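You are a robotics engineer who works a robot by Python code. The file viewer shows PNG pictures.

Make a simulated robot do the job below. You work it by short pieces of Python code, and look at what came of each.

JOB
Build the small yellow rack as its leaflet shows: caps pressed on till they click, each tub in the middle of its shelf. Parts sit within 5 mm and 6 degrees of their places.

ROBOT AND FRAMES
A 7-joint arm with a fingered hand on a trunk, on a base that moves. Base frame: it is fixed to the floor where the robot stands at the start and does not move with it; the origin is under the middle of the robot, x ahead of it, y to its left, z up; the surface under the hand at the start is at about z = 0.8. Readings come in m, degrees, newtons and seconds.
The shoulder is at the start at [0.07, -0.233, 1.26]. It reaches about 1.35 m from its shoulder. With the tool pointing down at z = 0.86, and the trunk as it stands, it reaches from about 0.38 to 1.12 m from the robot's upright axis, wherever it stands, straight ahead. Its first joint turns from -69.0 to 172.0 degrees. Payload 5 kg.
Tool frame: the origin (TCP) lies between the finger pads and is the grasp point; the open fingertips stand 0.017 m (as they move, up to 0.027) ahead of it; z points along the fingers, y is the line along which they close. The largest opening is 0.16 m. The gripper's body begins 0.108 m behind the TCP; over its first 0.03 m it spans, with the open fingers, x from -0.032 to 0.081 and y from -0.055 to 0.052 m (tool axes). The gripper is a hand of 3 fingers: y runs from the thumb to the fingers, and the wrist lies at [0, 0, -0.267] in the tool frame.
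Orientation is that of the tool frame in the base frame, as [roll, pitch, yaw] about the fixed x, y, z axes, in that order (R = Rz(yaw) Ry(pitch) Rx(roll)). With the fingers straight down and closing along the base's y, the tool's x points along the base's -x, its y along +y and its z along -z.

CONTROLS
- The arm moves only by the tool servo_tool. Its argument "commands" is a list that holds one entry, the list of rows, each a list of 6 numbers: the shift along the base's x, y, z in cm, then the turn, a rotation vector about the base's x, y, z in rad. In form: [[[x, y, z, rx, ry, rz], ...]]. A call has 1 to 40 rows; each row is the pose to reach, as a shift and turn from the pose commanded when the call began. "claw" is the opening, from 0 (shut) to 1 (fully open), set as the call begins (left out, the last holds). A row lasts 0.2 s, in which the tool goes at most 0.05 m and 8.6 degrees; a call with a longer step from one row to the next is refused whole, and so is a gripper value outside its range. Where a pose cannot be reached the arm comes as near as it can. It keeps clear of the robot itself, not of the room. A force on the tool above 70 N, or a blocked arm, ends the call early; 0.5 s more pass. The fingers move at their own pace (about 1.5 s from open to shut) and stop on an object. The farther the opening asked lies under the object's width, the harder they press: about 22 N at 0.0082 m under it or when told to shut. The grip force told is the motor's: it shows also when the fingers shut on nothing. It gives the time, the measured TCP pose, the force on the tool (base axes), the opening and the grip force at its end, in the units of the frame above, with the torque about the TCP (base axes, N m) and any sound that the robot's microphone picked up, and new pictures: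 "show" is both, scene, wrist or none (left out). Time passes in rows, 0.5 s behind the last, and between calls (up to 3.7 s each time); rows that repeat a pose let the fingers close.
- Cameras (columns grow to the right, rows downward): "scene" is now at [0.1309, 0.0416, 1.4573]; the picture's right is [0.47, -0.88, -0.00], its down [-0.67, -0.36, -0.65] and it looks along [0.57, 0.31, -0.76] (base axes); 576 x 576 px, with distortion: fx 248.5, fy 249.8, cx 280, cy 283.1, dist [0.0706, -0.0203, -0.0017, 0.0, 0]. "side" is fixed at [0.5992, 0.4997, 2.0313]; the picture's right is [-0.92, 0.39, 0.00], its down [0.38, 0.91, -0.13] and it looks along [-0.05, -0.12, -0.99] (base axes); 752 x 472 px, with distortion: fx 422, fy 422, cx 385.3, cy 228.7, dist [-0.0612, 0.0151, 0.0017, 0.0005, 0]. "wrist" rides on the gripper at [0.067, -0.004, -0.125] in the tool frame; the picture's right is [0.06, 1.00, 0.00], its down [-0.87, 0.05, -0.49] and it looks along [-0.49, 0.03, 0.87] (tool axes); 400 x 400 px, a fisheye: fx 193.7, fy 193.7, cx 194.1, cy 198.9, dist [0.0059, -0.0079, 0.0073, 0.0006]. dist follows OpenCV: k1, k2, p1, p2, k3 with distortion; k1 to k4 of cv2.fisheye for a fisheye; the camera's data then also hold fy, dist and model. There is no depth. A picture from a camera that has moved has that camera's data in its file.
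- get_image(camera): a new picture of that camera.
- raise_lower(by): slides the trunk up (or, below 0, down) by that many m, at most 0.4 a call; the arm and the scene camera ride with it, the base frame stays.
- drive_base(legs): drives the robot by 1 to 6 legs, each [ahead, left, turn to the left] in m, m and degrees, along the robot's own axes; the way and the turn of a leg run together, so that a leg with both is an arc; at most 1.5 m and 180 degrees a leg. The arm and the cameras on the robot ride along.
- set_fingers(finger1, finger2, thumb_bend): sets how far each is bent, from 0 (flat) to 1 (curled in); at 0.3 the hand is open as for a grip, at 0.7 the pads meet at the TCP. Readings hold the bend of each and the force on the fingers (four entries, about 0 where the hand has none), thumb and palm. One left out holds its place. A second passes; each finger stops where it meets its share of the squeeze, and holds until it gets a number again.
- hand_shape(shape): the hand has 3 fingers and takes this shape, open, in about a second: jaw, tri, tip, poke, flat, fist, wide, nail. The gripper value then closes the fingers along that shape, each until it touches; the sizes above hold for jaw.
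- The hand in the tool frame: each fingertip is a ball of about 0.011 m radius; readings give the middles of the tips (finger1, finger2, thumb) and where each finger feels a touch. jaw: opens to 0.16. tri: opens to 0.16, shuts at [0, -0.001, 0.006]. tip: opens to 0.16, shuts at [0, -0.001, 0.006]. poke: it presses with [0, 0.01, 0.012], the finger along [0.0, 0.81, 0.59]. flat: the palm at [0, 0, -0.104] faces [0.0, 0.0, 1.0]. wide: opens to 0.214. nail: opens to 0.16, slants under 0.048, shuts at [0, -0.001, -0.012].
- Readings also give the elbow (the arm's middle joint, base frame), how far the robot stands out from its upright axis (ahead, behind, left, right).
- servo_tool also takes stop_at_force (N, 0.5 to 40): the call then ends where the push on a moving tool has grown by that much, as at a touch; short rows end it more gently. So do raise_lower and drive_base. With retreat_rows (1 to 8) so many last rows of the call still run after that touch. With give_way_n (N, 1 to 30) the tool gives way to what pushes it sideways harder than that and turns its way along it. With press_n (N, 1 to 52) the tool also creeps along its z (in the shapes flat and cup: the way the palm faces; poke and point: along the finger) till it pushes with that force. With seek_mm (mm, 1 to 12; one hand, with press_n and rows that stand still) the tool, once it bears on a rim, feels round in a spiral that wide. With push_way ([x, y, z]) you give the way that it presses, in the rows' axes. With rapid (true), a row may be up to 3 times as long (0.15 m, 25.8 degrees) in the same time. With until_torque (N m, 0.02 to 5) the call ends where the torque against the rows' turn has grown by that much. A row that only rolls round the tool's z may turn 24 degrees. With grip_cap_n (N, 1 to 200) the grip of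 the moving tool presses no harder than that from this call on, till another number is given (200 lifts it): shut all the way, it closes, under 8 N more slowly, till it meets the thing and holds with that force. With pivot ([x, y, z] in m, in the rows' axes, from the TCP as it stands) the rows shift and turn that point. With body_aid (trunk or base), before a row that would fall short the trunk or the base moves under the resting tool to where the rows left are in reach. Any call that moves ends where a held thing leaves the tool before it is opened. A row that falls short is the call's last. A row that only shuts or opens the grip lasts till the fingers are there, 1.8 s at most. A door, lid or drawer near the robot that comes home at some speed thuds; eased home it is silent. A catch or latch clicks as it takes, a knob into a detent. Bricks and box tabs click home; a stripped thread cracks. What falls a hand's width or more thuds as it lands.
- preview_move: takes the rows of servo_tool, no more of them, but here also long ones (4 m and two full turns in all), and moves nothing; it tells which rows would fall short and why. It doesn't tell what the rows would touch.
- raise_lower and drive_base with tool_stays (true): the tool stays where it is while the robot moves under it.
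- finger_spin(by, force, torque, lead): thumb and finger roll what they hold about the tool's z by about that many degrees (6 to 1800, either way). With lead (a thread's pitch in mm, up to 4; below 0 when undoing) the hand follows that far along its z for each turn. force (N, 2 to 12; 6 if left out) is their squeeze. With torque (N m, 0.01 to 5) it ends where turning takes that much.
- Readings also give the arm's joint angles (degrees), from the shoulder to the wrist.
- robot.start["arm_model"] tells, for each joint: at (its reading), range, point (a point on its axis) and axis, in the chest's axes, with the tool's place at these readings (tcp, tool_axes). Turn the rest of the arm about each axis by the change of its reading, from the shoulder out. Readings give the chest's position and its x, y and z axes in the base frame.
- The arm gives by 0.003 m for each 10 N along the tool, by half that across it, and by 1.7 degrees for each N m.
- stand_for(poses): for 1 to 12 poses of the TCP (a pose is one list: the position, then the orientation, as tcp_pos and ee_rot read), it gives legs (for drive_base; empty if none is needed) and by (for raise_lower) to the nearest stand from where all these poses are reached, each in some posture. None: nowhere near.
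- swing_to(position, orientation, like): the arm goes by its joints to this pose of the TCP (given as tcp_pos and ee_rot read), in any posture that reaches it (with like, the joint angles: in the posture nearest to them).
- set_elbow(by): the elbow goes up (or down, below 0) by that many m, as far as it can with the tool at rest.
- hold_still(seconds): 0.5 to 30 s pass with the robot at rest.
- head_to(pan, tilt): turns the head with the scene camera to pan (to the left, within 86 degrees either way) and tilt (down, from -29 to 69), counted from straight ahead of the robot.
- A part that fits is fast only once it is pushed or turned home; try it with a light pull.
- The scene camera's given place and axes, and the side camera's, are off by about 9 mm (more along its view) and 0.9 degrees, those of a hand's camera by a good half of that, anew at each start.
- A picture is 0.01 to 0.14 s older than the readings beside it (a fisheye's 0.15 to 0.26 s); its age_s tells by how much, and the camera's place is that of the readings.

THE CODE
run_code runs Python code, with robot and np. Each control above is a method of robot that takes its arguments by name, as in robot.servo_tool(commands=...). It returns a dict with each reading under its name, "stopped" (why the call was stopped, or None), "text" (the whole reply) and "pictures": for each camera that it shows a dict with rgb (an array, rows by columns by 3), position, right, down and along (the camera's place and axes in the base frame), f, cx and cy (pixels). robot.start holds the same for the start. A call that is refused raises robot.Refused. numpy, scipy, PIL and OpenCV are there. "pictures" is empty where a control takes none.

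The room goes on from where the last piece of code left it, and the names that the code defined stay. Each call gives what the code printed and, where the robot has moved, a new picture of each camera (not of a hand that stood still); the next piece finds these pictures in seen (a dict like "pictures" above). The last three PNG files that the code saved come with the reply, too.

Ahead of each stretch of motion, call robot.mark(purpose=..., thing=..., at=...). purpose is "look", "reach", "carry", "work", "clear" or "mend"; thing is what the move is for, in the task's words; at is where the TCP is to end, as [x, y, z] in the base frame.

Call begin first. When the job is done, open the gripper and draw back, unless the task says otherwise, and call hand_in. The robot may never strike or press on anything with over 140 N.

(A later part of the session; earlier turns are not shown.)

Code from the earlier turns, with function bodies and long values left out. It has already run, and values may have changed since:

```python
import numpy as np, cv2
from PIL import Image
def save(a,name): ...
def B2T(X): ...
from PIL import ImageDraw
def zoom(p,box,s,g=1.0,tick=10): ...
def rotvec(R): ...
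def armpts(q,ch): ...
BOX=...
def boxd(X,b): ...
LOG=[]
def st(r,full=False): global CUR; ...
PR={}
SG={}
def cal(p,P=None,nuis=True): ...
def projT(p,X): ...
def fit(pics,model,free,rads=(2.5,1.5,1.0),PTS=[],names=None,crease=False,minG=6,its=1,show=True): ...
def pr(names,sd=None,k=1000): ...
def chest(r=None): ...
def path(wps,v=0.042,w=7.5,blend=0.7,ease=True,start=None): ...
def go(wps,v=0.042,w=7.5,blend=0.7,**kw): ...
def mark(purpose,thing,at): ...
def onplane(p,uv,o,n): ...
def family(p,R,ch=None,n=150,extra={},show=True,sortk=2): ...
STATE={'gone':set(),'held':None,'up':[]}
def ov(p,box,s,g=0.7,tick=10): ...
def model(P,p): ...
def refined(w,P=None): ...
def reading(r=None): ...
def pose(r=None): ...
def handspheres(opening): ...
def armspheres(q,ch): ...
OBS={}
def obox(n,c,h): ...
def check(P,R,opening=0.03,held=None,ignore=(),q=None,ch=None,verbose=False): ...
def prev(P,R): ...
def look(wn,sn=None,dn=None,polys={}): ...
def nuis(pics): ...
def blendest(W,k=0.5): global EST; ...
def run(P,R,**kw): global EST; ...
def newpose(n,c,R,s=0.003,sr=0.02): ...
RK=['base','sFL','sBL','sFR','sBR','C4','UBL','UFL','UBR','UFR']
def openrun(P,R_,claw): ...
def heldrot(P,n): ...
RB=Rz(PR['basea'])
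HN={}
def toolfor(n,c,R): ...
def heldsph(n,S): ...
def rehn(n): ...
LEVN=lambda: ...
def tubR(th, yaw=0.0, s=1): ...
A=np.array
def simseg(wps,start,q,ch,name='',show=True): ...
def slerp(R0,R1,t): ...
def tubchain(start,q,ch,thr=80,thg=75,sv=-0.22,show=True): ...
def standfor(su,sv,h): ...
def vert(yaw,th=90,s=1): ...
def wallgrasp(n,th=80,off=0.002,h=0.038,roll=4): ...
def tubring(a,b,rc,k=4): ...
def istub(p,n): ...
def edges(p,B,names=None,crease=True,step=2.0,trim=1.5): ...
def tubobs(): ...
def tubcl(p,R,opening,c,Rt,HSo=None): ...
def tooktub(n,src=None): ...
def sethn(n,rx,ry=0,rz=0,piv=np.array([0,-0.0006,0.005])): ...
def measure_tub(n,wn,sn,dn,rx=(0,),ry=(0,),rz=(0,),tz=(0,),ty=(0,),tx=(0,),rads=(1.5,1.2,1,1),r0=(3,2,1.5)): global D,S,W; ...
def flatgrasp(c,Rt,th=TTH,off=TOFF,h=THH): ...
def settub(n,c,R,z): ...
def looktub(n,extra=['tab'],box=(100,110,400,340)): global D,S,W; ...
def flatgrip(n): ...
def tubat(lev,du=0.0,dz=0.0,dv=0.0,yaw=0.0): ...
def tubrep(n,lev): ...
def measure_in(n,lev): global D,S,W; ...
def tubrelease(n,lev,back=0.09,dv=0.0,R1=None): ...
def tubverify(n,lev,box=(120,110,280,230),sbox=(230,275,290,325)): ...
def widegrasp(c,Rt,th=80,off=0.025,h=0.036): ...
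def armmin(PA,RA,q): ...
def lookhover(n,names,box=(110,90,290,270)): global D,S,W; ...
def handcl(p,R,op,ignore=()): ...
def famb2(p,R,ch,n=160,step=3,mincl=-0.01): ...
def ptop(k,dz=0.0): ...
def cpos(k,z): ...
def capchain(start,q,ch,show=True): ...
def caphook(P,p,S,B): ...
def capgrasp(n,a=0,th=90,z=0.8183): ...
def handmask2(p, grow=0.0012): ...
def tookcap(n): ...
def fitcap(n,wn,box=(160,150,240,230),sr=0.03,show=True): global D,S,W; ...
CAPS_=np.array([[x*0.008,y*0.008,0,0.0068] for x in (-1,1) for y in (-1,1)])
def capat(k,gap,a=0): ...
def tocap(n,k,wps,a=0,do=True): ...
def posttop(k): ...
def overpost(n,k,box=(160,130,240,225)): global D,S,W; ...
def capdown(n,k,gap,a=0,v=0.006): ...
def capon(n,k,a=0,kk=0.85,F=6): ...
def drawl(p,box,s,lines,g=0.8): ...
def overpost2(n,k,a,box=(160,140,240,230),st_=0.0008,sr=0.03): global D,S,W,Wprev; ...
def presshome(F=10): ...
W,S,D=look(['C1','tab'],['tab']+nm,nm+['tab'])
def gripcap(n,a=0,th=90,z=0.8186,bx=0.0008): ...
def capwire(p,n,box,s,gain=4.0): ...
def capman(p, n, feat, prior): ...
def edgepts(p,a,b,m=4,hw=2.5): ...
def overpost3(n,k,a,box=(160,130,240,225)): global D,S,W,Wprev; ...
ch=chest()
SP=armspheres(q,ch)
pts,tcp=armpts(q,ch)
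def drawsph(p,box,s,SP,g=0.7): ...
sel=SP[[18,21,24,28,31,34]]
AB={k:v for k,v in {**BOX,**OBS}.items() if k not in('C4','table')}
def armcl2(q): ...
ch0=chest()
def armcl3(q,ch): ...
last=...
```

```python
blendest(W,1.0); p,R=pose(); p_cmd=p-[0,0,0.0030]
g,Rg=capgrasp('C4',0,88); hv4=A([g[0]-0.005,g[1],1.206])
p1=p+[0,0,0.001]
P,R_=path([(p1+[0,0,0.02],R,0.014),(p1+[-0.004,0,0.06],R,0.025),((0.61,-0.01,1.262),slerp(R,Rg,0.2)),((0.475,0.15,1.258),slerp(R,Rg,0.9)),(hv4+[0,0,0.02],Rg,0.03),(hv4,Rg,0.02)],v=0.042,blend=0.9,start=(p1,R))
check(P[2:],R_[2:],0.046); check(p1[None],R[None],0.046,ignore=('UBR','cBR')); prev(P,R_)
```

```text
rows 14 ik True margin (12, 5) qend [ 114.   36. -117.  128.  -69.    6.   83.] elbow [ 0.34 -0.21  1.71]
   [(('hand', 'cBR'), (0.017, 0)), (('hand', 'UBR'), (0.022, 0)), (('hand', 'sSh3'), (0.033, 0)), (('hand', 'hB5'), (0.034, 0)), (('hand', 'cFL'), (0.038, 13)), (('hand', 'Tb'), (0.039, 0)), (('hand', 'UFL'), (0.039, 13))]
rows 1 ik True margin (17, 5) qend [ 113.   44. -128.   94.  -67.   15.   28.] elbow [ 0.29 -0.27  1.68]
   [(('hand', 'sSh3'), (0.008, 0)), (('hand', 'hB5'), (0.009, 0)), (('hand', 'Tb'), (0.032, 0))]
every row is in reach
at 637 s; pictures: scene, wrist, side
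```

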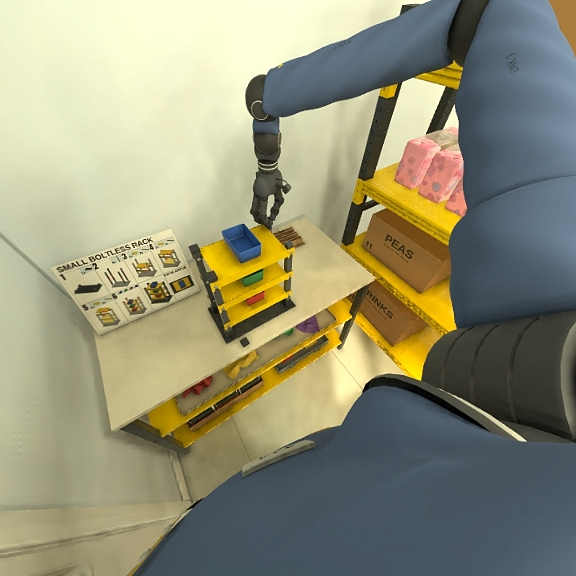

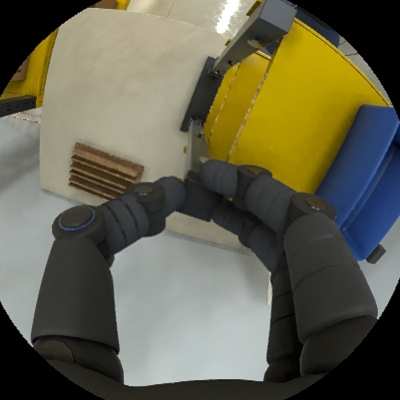

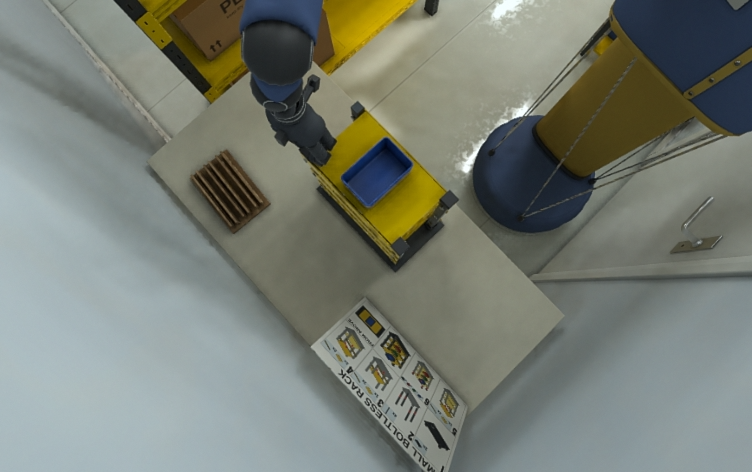

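```python
t,Rp=posttop('BR'); newpose('C1s',t+[0,0,PR['cH']/2-0.0085],RB); STATE['held']=None; STATE['set'].append('C1')
mark('clear','cap',p+[0,0,0.06]); r=st(robot.servo_tool(commands=[[[0,0,0.4,0,0,0]]],claw=0.30)); EST=(p1,R); print(r['fingertips'],r['finger forces'])
assert r['width']>0.044 and max(r['finger forces'])<0.6
mark('reach','cap',hv4); r=run(P,R_)
```

```text
t 638.1 tcpT [ 0.6471 -0.0662  1.1799] rot [179.8, 0.7, -142.2] F [ 0.5 -0.2  0.2] M [ 0.02 -0.02  0.03] w 0.0214 g 0.0 q [114.1, 44.6, -127.7, 95.2, -67.7, 14.5, 28.5] chz 1.532 stopped None
[[0.0156, 0.0131, 0.0047], [-0.0152, 0.0253, 0.0071], [-0.0004, -0.0214, 0.0039]] [0.5, 0.8, 0.0, 0.0, 0.1, 0.1]
Traceback (most recent call last):
  File "code353", line 3, in <module>
    assert r['width']>0.044 and max(r['finger forces'])<0.6
           ^^^^^^^^^^^^^^^^^^^^^^^^^^^^^^^^^^^^^^^^^^^^^^^^
AssertionError
at 638 s; pictures: scene, wrist, side
```

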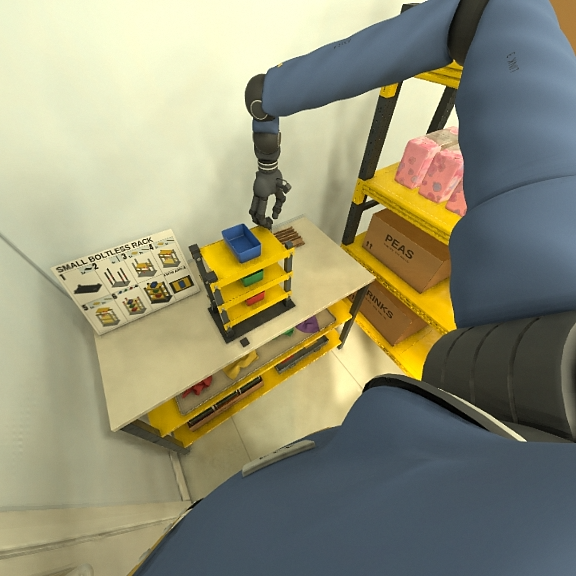

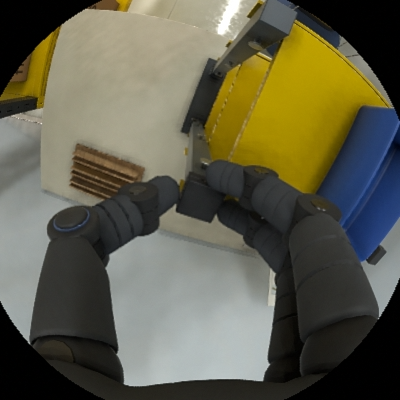

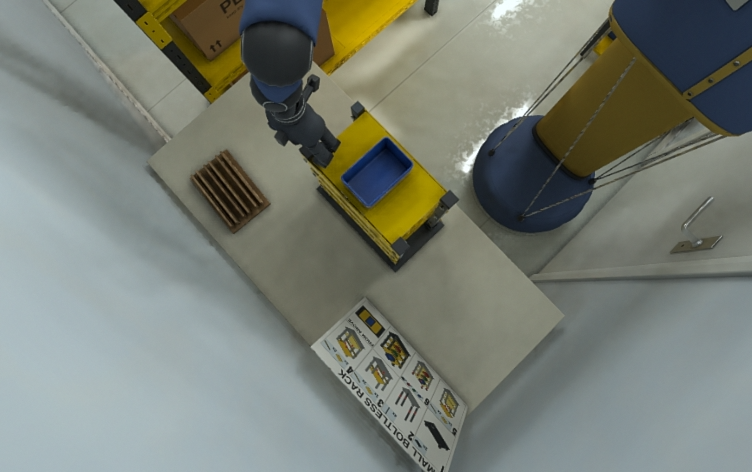

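```python
mark('reach','cap',hv4); r=openrun(P,R_,0.29); print(r['finger forces'])
q=A(r['joint angles']); chx=chest(); HS=handspheres(0.046); p,R=pose(); Sall=np.vstack([armspheres(q,chx),np.c_[p+HS[:,:3]@R.T,HS[:,3]]])
for dz in np.arange(0,-0.36,-0.05): print(round(dz,2),min((round(float((boxd(Sall[:,:3]+[0,0,dz],b)-Sall[:,3]).min()),3),n) for n,b in {**BOX,**OBS}.items()))
```

```text
t 642.3 tcpT [0.4388 0.1843 1.208 ] rot [-179.6, 1.6, -154.5] F [-0.4  0.6  0.1] M [-0.    0.04  0.02] w 0.0477 g 0.1 q [115.0, 35.8, -116.6, 129.2, -69.1, 6.6, 83.1] chz 1.5318 stopped None
   reading-est [-0.0027 -0.0012  0.002 ] 0.64
[0.0, 0.1, 0.0, 0.1, 0.1, 0.0]
0.0 (0.038, 'cFL')
-0.05 (0.027, 'UFL')
-0.1 (0.027, 'UFL')
-0.15 (0.027, 'UFL')
-0.2 (0.022, 'UFL')
-0.25 (0.022, 'UFL')
-0.3 (0.022, 'UFL')
-0.35 (0.021, 'hB6')
at 642 s; pictures: scene, wrist, side
```

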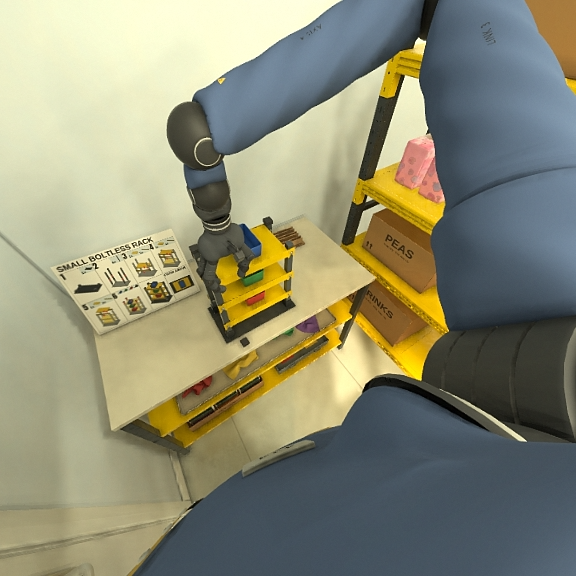

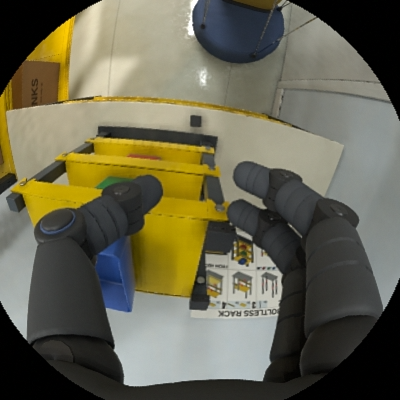

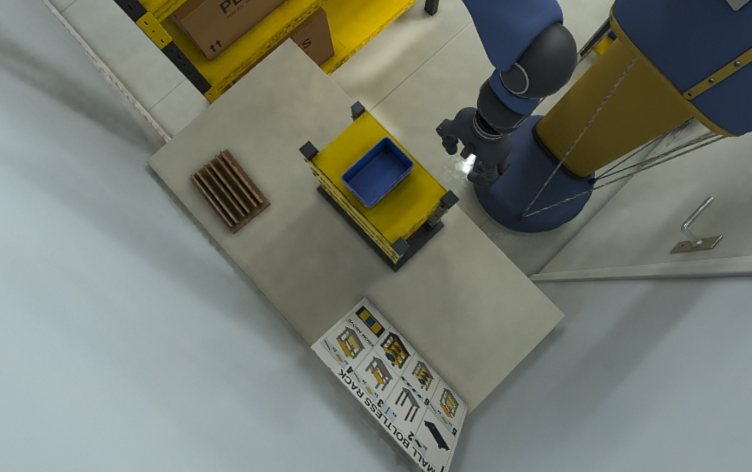

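```python
p,R=pose(); mark('reach','cap',p-[0,0,0.353]); r=st(robot.raise_lower(by=-0.353)); EST=(p-[0,0,0.353],R); print(r['finger forces'])
```

```text
t 647.1 tcpT [0.4395 0.1841 0.8559] rot [-179.7, 1.6, -154.9] F [-1.3 -1.2  0.2] M [ 0.04 -0.04 -0.01] w 0.0477 g 0.1 q [115.4, 35.8, -117.0, 129.1, -68.8, 6.9, 83.3] chz 1.1788 stopped None
[0.1, 0.1, 0.1, 0.0, 0.0, 0.0]
at 647 s; pictures: scene, wrist, side
```

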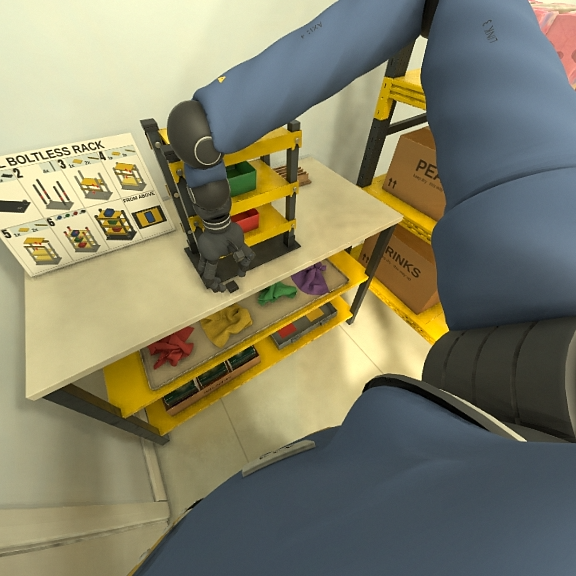

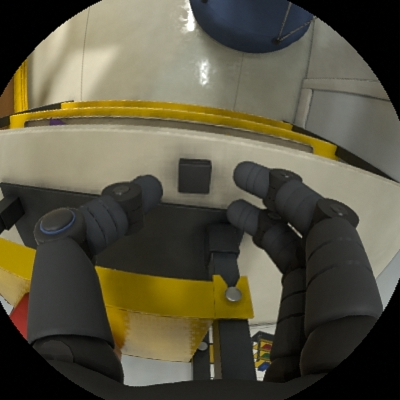

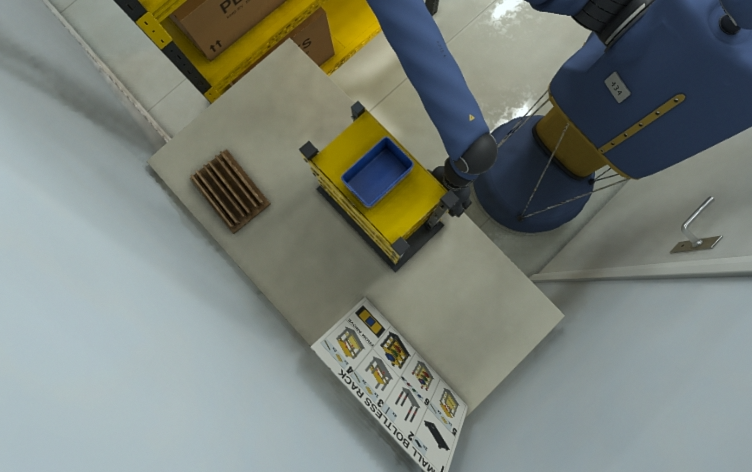

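```python
nm=RK+LEVN(); W,S,D=look(nm+['tab'],['tab']+nm,nm+['tab']); handmask2(W)
for i in range(3): SG[f"{W['id']}_{i}"]=(0,0.002)
SG['C4u']=(PR['C4u'],0.002); SG['C4v']=(PR['C4v'],0.002); SG['C4a']=(PR['C4a'],0.04)
fit([W],model,nuis([W]),(4,3,2),show=False,minG=8,crease=True)
fr=nuis([W])+['C4u','C4v','C4a']; sd=fit([W],model,fr,(2,1.5,1,1),show=False,minG=8,crease=True); pr(fr,sd)
print('tool',refined(W)[0].round(4),'rd',reading()[0].round(4),'est',pose()[0].round(4),np.degrees(rotvec(refined(W)[1]@tubR(88,PR['C4a']).T)).round(1))
save(ov(W,(140,130,260,230),8,0.5),'a.png'); save(ov(W,(0,0,400,400),2.4,0.7,tick=50),'b.png')
```

```text
W123_0=-0.1±0.2  W123_1=-0.2±0.3  W123_2=0.7±0.2  W123_3=1.0±1.3  W123_4=0.4±0.9  W123_5=1.5±0.6  C4u=446.1±0.2  C4v=185.1±0.2  C4a=72.6±10.6
tool [0.4393 0.1851 0.8562] rd [0.4395 0.1841 0.8559] est [0.4416 0.1855 0.853 ] [-0.3  0.4 -0. ]
at 647 s; pictures: a.png, b.png
```

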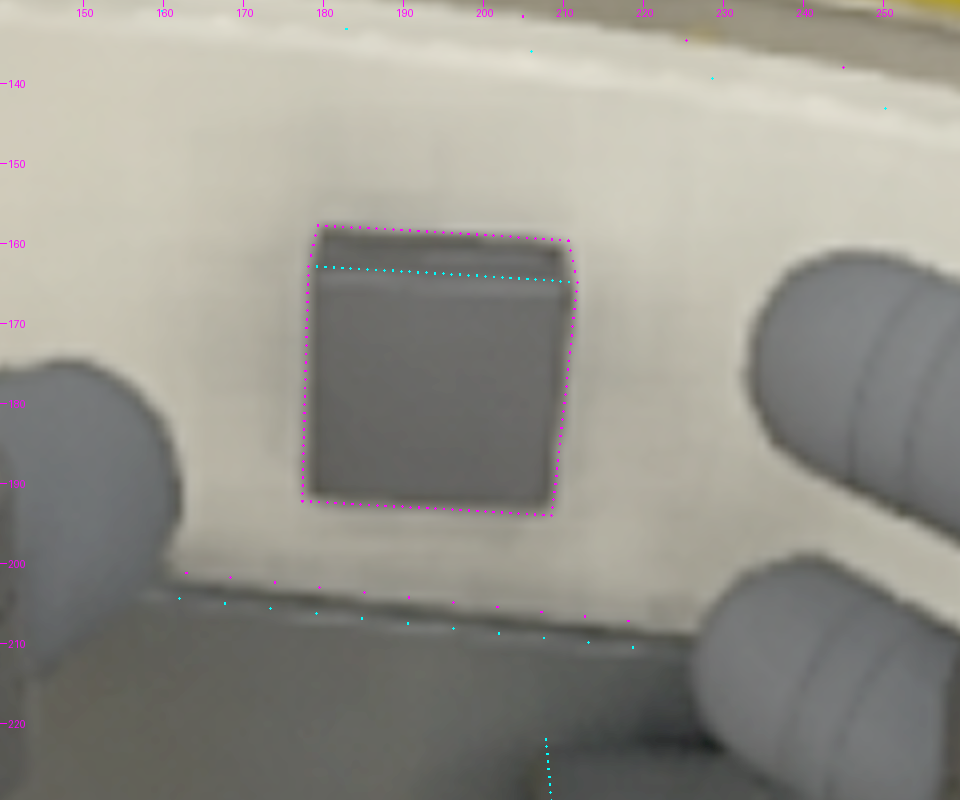

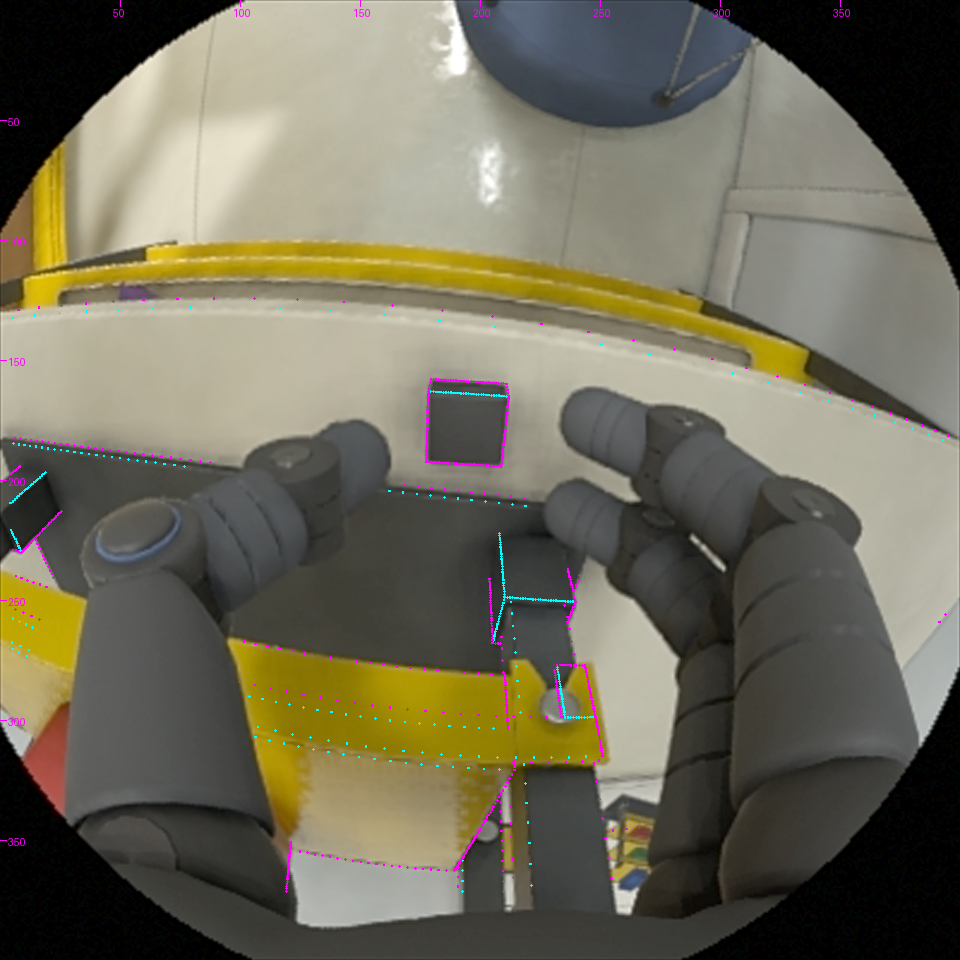

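```python
g,Rg=capgrasp('C4',0,88); check(g[None],Rg[None],0.04,ignore=('C4','table'))
r=gripcap('C4',0,88,z=0.8189,bx=0.0014)
```

```text
rows 1 ik True margin (17, 4) qend [ 112.   35. -119.  127.  -67.    3.   82.] elbow [ 0.35 -0.2   1.34]
   [(('arm', 'UFL'), (0.016, 0)), (('arm', 'hB4'), (0.017, 0)), (('arm', 'hB6'), (0.018, 0)), (('hand', 'UFL'), (0.018, 0)), (('hand', 'hB6'), (0.02, 0)), (('arm', 'cFL'), (0.021, 0)), (('arm', 'sSh2'), (0.024, 0))]
t 649.6 tcpT [0.4469 0.1853 0.8225] rot [-179.8, 2.2, -155.0] F [ 0.3  0.5 -0.6] M [-0.01 -0.04  0.01] w 0.0395 g 0.1 q [112.2, 35.5, -118.0, 127.7, -67.8, 3.1, 82.2] chz 1.1788 stopped None
t 650.8 tcpT [0.4457 0.1848 0.8199] rot [-179.8, 2.2, -155.0] F [-0.6 -0.3  1.4] M [ 0.05  0.02 -0.03] w 0.0392 g 0.1 q [111.8, 35.5, -118.0, 127.6, -67.7, 2.8, 82.1] chz 1.1788 stopped stopped in row 2: the force on the tool changed by as much as was asked; the commanded pose now lies on the row's line, as far along as the tool got
[0.4473 0.1858 0.8189] [[0.0209, 0.0288, 0.018], None, None] [1.3, 0.0, 0.0, 0.0, 0.0, 0.0]
t 651.9 tcpT [0.4461 0.1851 0.8201] rot [-179.8, 2.2, -155.0] F [ 1.2 -0.   1.3] M [-0.01 -0.01  0.  ] w 0.0254 g 22.2 q [111.8, 35.4, -118.0, 127.6, -67.7, 2.9, 82.1] chz 1.1788 stopped None
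   mean force [0.11, 0.48, 1.25]
  touch [[0.0156, 0.0154, 0.0063], [-0.0147, 0.0147, 0.0057], [-0.0002, -0.0127, 0.0056]] [6.2, 7.1, 0.0, 0.0, 13.4, 0.0]
[[0.0149, 0.0241, 0.0062], [-0.0145, 0.0228, 0.0063], [0.0005, -0.0218, 0.0043]]
at 652 s; pictures: scene, wrist, side
```

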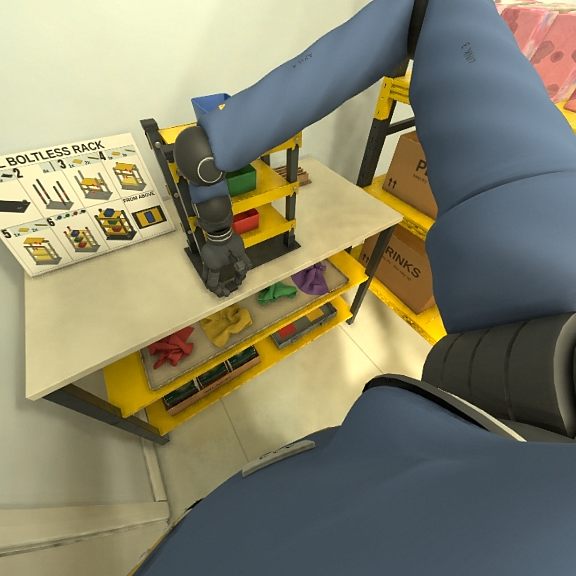

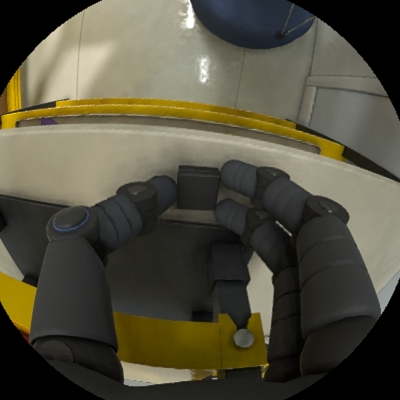

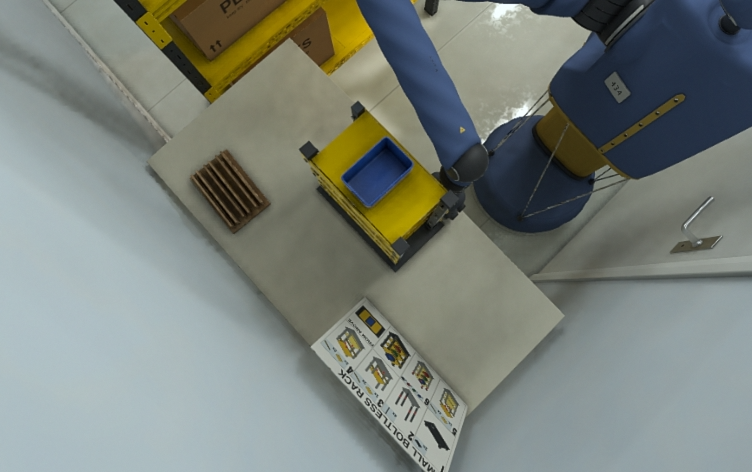

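```python
tookcap('C4'); nm=RK+LEVN(); fitcap('C4',[k for k in nm if k!='C4']+['tab']); save(zoom(W,(160,150,240,230),11,0.5),'b.png')
```

```text
W124_0=-0.1±0.2  W124_1=-1.4±0.2  W124_2=1.5±0.2  W124_3=-0.8±1.3  W124_4=-2.0±1.0  W124_5=-0.8±0.7  C4h0=0.4±0.6  C4h1=1.1±0.3  C4h2=-0.0±0.9  C4h3=-5.8±25.0  C4h4=1.0±24.9  C4h5=-2.1±19.4
tool [0.4473 0.1852 0.8173] rd [0.4461 0.1851 0.8201] est [0.4457 0.1848 0.8199] cap [0.4473 0.1866 0.804 ] [ 0.1 -0.1  4.3] in tool [0.0004 0.0014 0.0132]
at 652 s; pictures: a.png, b.png
```

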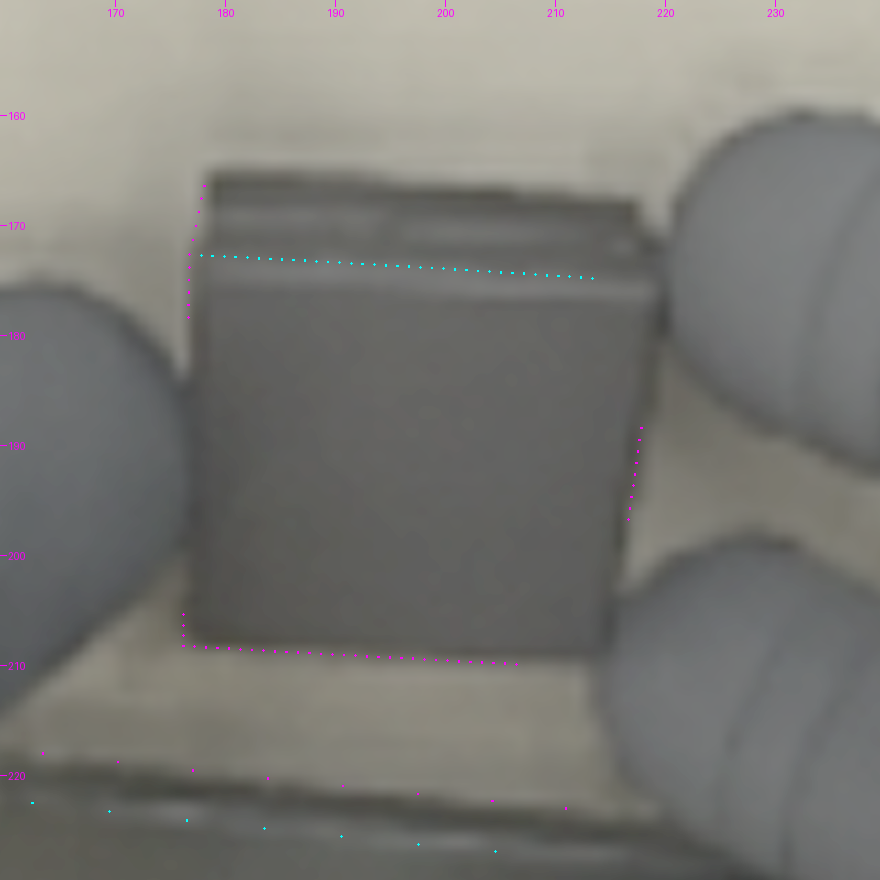

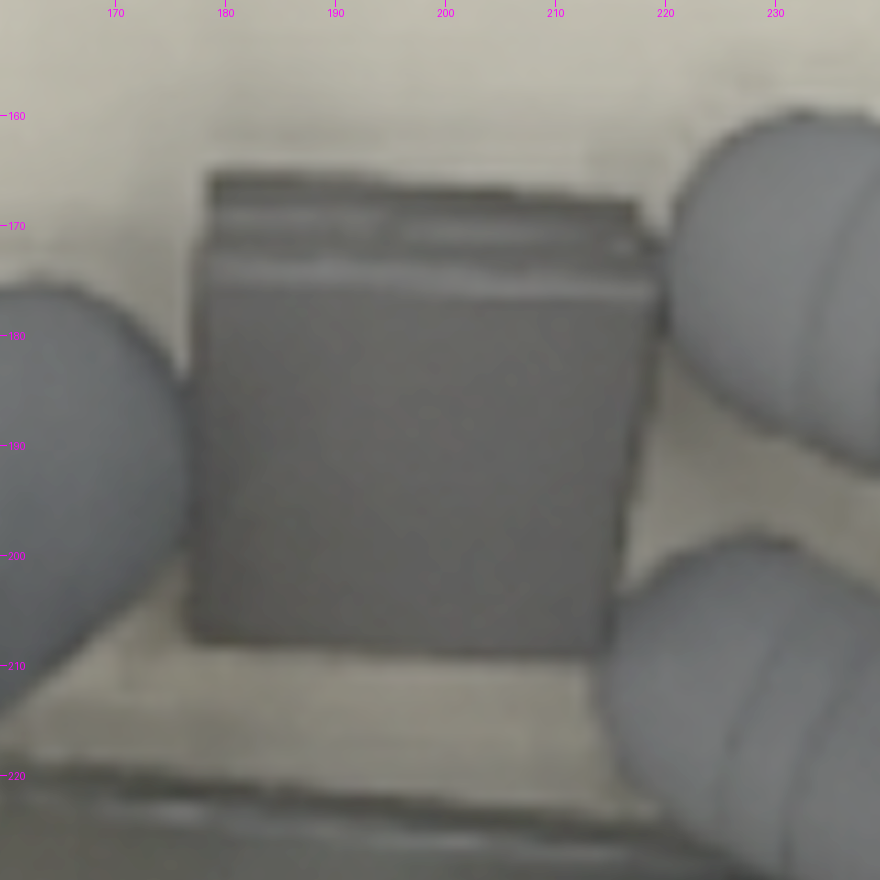

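```python
HN['C4']=(A([0.0012,0.0012,0.0118]),heldrot(PR,'C4')); sethn('C4',0); blendest(W,0.7); p,R=pose()
tp=p+[-0.008,0,0.038]; mark('carry','cap',tp+[0,0,0.353])
r=go([(p+[0,0,0.010],R,0.008),(tp,R,0.018)],blend=0.6); print(r['touch'],r['finger forces'],r['fingertips'])
q=A(r['joint angles']); chx=chest(); HS=handspheres(0.025); p,R=pose(); Sall=np.vstack([armspheres(q,chx),np.c_[p+HS[:,:3]@R.T,HS[:,3]]])
print([min((round(float((boxd(Sall[:,:3]+[0,0,dz],b)-Sall[:,3]).min()),3),n) for n,b in {**BOX,**OBS}.items()) for dz in np.arange(0,0.36,0.05)])
```

```text
t 653.2 tcpT [0.4387 0.1857 0.8565] rot [-179.8, 2.2, -155.0] F [ 0.7 -0.5  0.4] M [ 0.02  0.05 -0.03] w 0.0255 g 22.2 q [114.5, 36.3, -115.9, 129.4, -69.5, 6.0, 83.4] chz 1.1788 stopped None
[[0.0151, 0.0159, 0.0055], [-0.0138, 0.016, 0.0061], [0.0002, -0.0129, 0.0045]] [9.5, 9.7, 0.1, 0.0, 19.5, 0.0] [[0.0149, 0.0241, 0.0062], [-0.0145, 0.0228, 0.0063], [0.0005, -0.0218, 0.0043]]
[(0.025, 'UFL'), (0.025, 'UFL'), (0.025, 'UFL'), (0.025, 'UFL'), (0.029, 'UFL'), (0.029, 'UFL'), (0.029, 'UFL'), (0.04, 'UFL')]
at 653 s; pictures: scene, wrist, side
```

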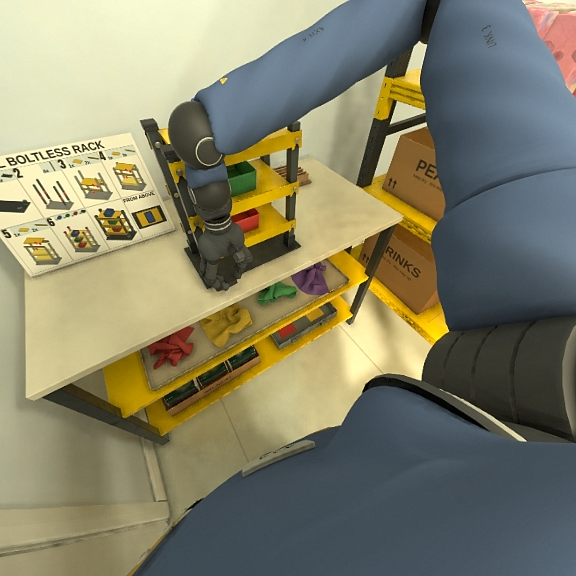

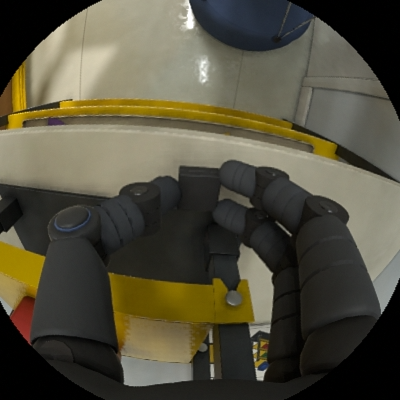

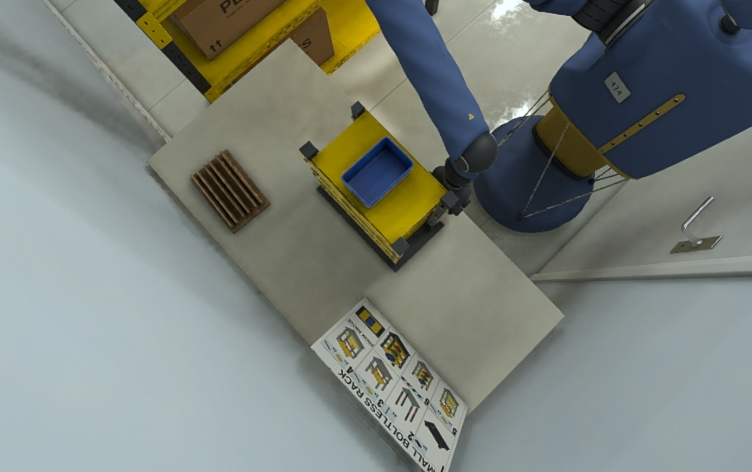

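```python
p,R=pose(); mark('carry','cap',p+[0,0,0.353]); r=st(robot.raise_lower(by=0.353)); EST=(p+[0,0,0.353],R); print(r['touch'],r['finger forces'],r['fingertips'])
```

```text
t 658.1 tcpT [0.4392 0.1846 1.2072] rot [-179.8, 2.1, -155.0] F [ 0.3 -0.1  0.2] M [0.02 0.02 0.04] w 0.0251 g 22.2 q [114.9, 36.1, -116.2, 129.5, -69.2, 6.2, 83.7] chz 1.5305 stopped None
[[0.0146, 0.0166, 0.0056], [-0.013, 0.0152, 0.0057], [0.0001, -0.0129, 0.0048]] [9.8, 9.6, 0.0, 0.0, 19.3, 0.0] [[0.015, 0.0235, 0.0062], [-0.0145, 0.0228, 0.0063], [0.0005, -0.0218, 0.0043]]
at 658 s; pictures: scene, wrist, side
```

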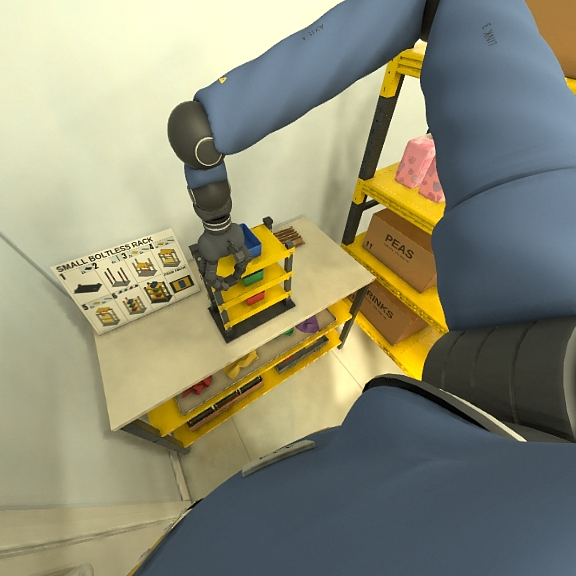

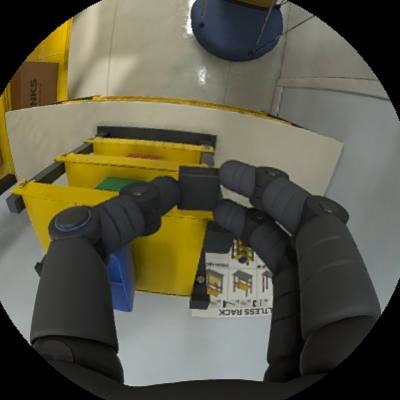

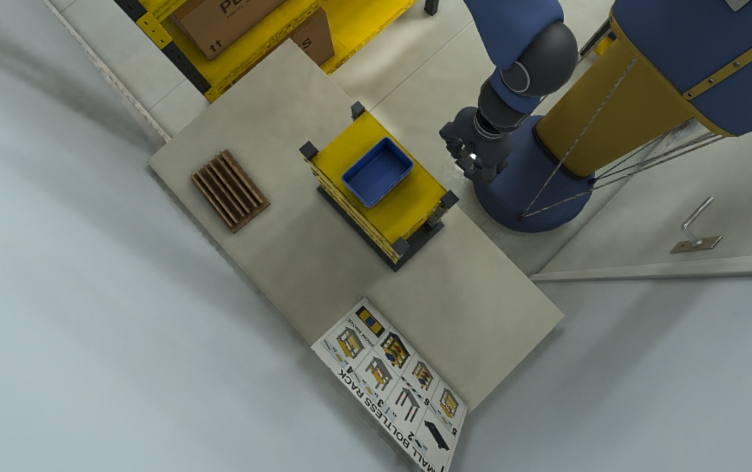

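```python
nm=RK+LEVN(); rehn('C4'); sethn('C4',0); fitcap('C4',[k for k in nm if k!='C4']+['Sh3','tab']); save(zoom(W,(160,150,240,230),11,0.5),'b.png')
rehn('C4'); blendest(W,0.8); p,R=pose(); tp,Rt=toolfor('C4',*capat('FR',0.016,0))
P,R_=path([((0.445,0.10,1.228),slerp(R,Rt,0.4)),((0.478,-0.025,1.232),Rt),(tp+[-0.002,0,0.02],Rt,0.03),(tp,Rt,0.012)],v=0.042,blend=0.9)
check(P,R_,0.025,heldsph('C4',CAPS_)); prev(P,R_)
```

```text
W125_0=0.0±0.3  W125_1=-0.1±0.3  W125_2=2.1±0.2  W125_3=4.4±0.6  W125_4=-0.1±0.7  W125_5=-0.3±0.6  C4h0=-0.4±0.3  C4h1=0.8±0.2  C4h2=-0.2±0.6  C4h3=3.5±23.0  C4h4=0.4±24.8  C4h5=11.9±11.8
tool [0.4405 0.1853 1.2071] rd [0.4392 0.1846 1.2072] est [0.4388 0.1851 1.2091] cap [0.44   0.1872 1.1955] [-0.   0.1  3.7] in tool [0.0008 0.002  0.0117]
rows 12 ik True margin (10, 5) qend [ 119.   56. -125.  116.  -73.    8.   53.] elbow [ 0.2  -0.35  1.67]
   [(('held', 'UFR'), (0.015, 11)), (('hand', 'UFR'), (0.018, 11)), (('hand', 'Tb'), (0.031, 5)), (('held', 'hB4'), (0.032, 11)), (('held', 'sSh3'), (0.032, 11)), (('hand', 'hB4'), (0.033, 11)), (('hand', 'sSh3'), (0.033, 11))]
every row is in reach
at 658 s; pictures: scene, wrist, side, a.png, b.png
```

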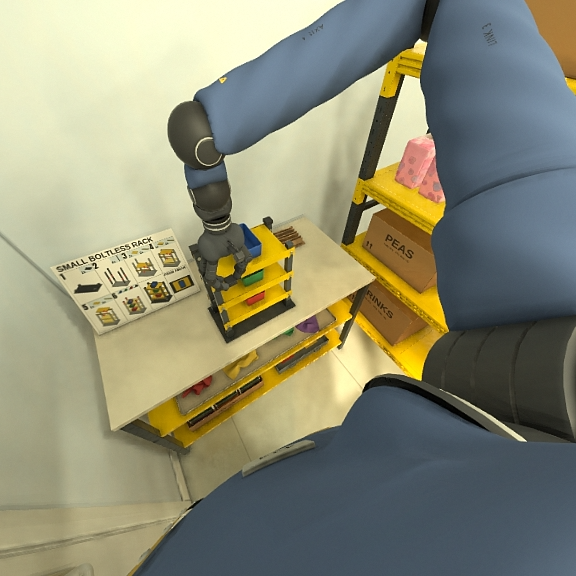

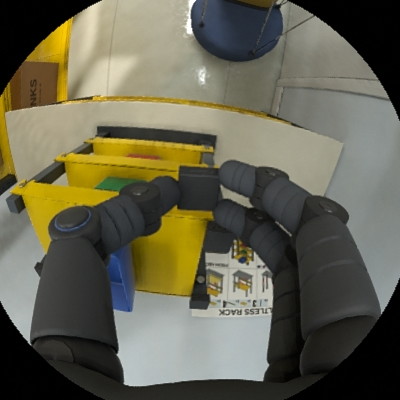

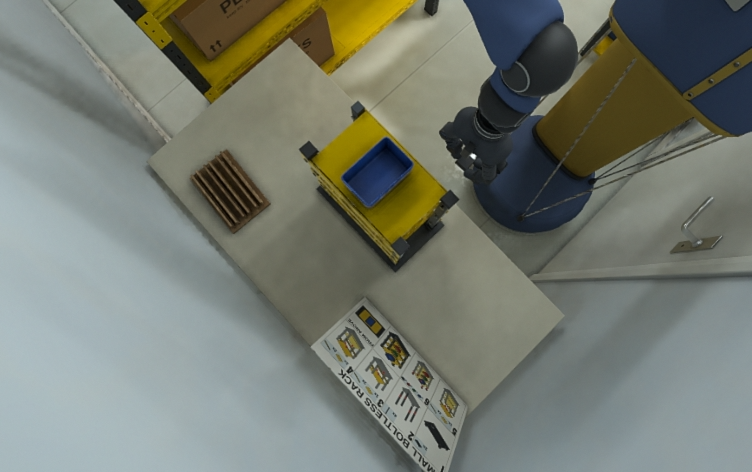

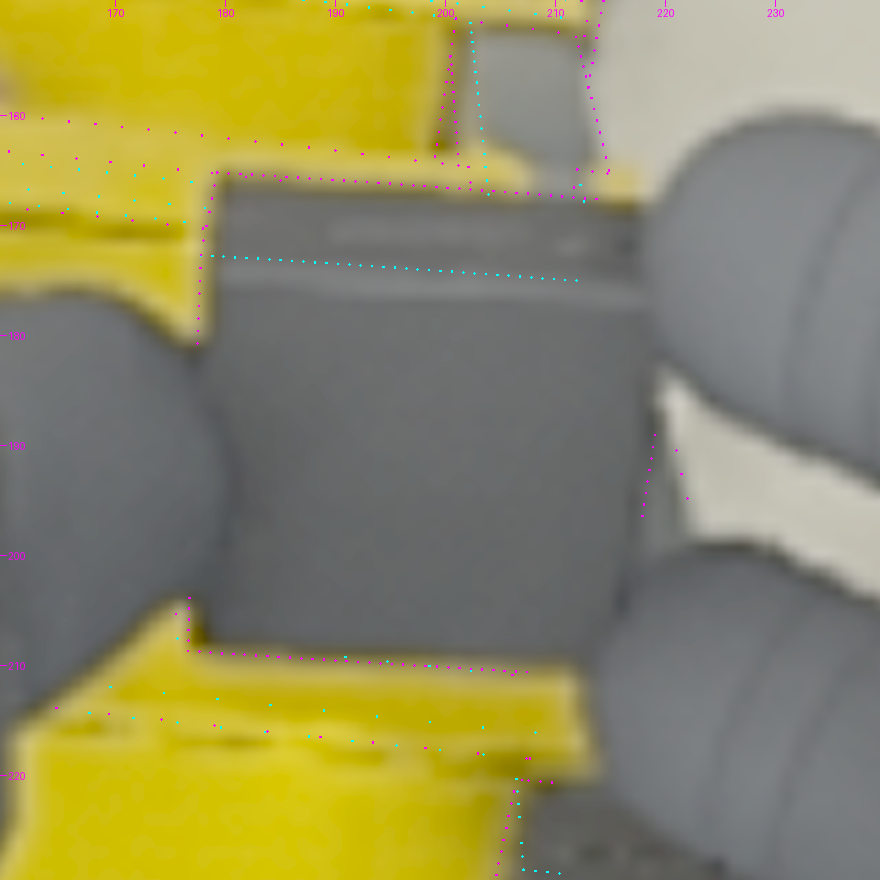

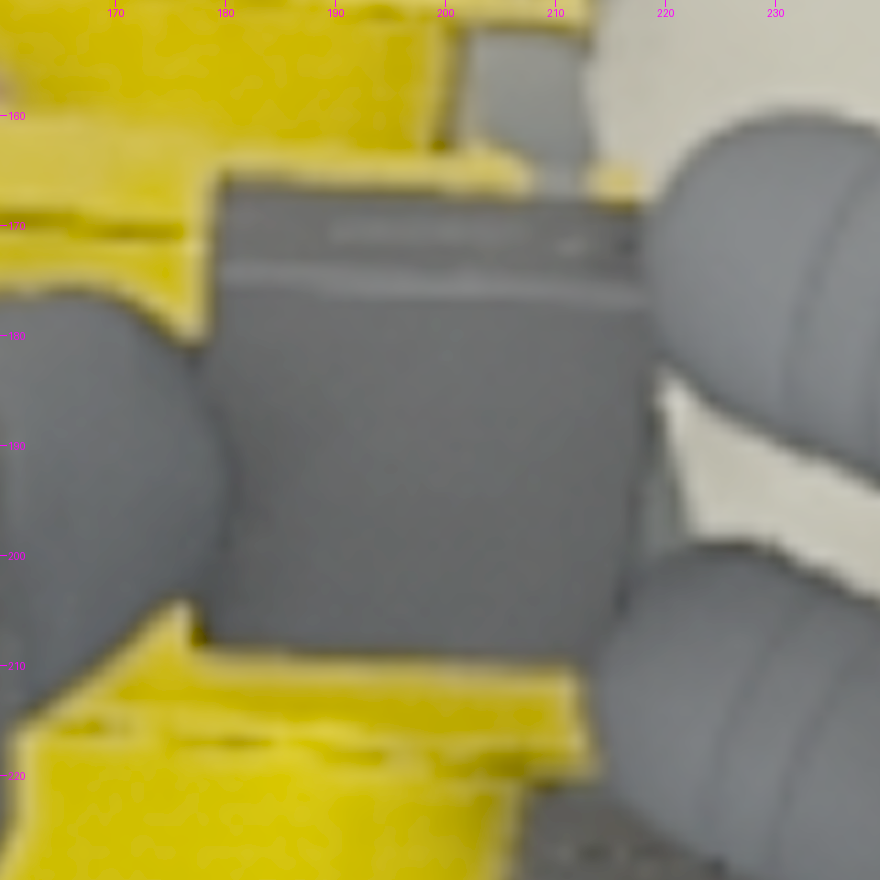

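```python
mark('carry','cap',tp-[0,0,0.026]); r=run(P,R_); print(r['touch'],r['finger forces'],r['fingertips'])
```

```text
t 661.7 tcpT [ 0.5112 -0.0619  1.203 ] rot [180.0, 2.3, -157.9] F [ 0.4  0.3 -0.3] M [ 0.   -0.02  0.04] w 0.025 g 21.8 q [118.5, 56.5, -124.5, 116.4, -73.0, 7.1, 52.9] chz 1.5335 stopped None
[[0.0154, 0.0152, 0.0058], [-0.0141, 0.0147, 0.0061], [-0.0004, -0.0125, 0.0049]] [9.7, 9.7, 0.1, 0.0, 19.3, 0.0] [[0.015, 0.0235, 0.0062], [-0.0145, 0.0228, 0.0063], [0.0005, -0.0218, 0.0043]]
at 662 s; pictures: scene, wrist, side
```

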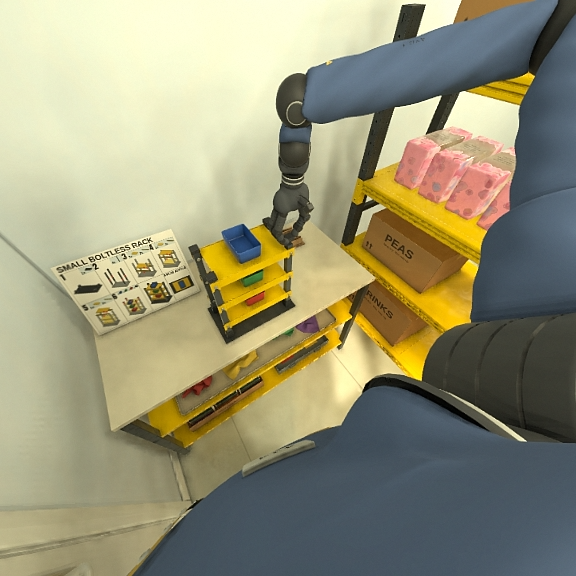

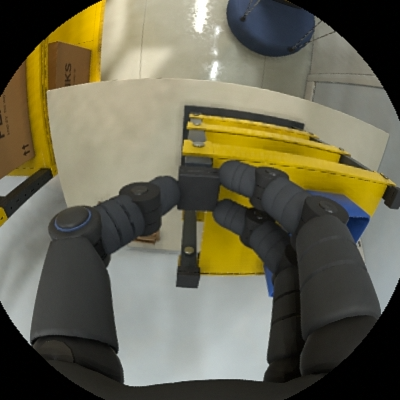

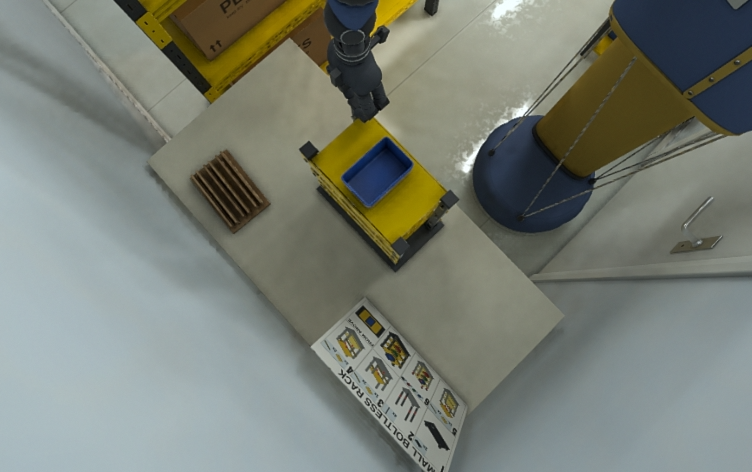

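```python
overpost2('C4','FR',0,box=(160,130,240,225),st_=0.0006,sr=0.02)
```

```text
W126_0=-1.9±0.3  W126_1=1.3±0.2  W126_2=2.6±0.3  W126_3=2.5±0.6  W126_4=1.4±0.9  W126_5=1.6±0.7  S126_0=-0.0±0.4  S126_1=-0.0±0.4  S126_2=-0.1±0.4  S126_3=0.2±0.4  S126_4=0.1±0.4  S126_5=-0.7±0.6  C4h0=0.0±0.3  C4h1=-0.0±0.2  C4h2=-0.1±0.5  C4h3=3.2±17.9  C4h4=1.1±18.6  C4h5=0.2±11.4  FRtu=0.2±1.1  FRtv=1.6±1.3
tool [ 0.5147 -0.0617  1.2004] rd [ 0.5112 -0.0619  1.203 ] est [ 0.5133 -0.0622  1.2018]
post top [ 0.5134 -0.0603  1.1671]
cap-post mm [ 0.8  0.7 15.2] rot [ 0.1 -0.1  0.2] in tool [0.0008 0.002  0.0115]
at 662 s; pictures: a.png, b.png
```

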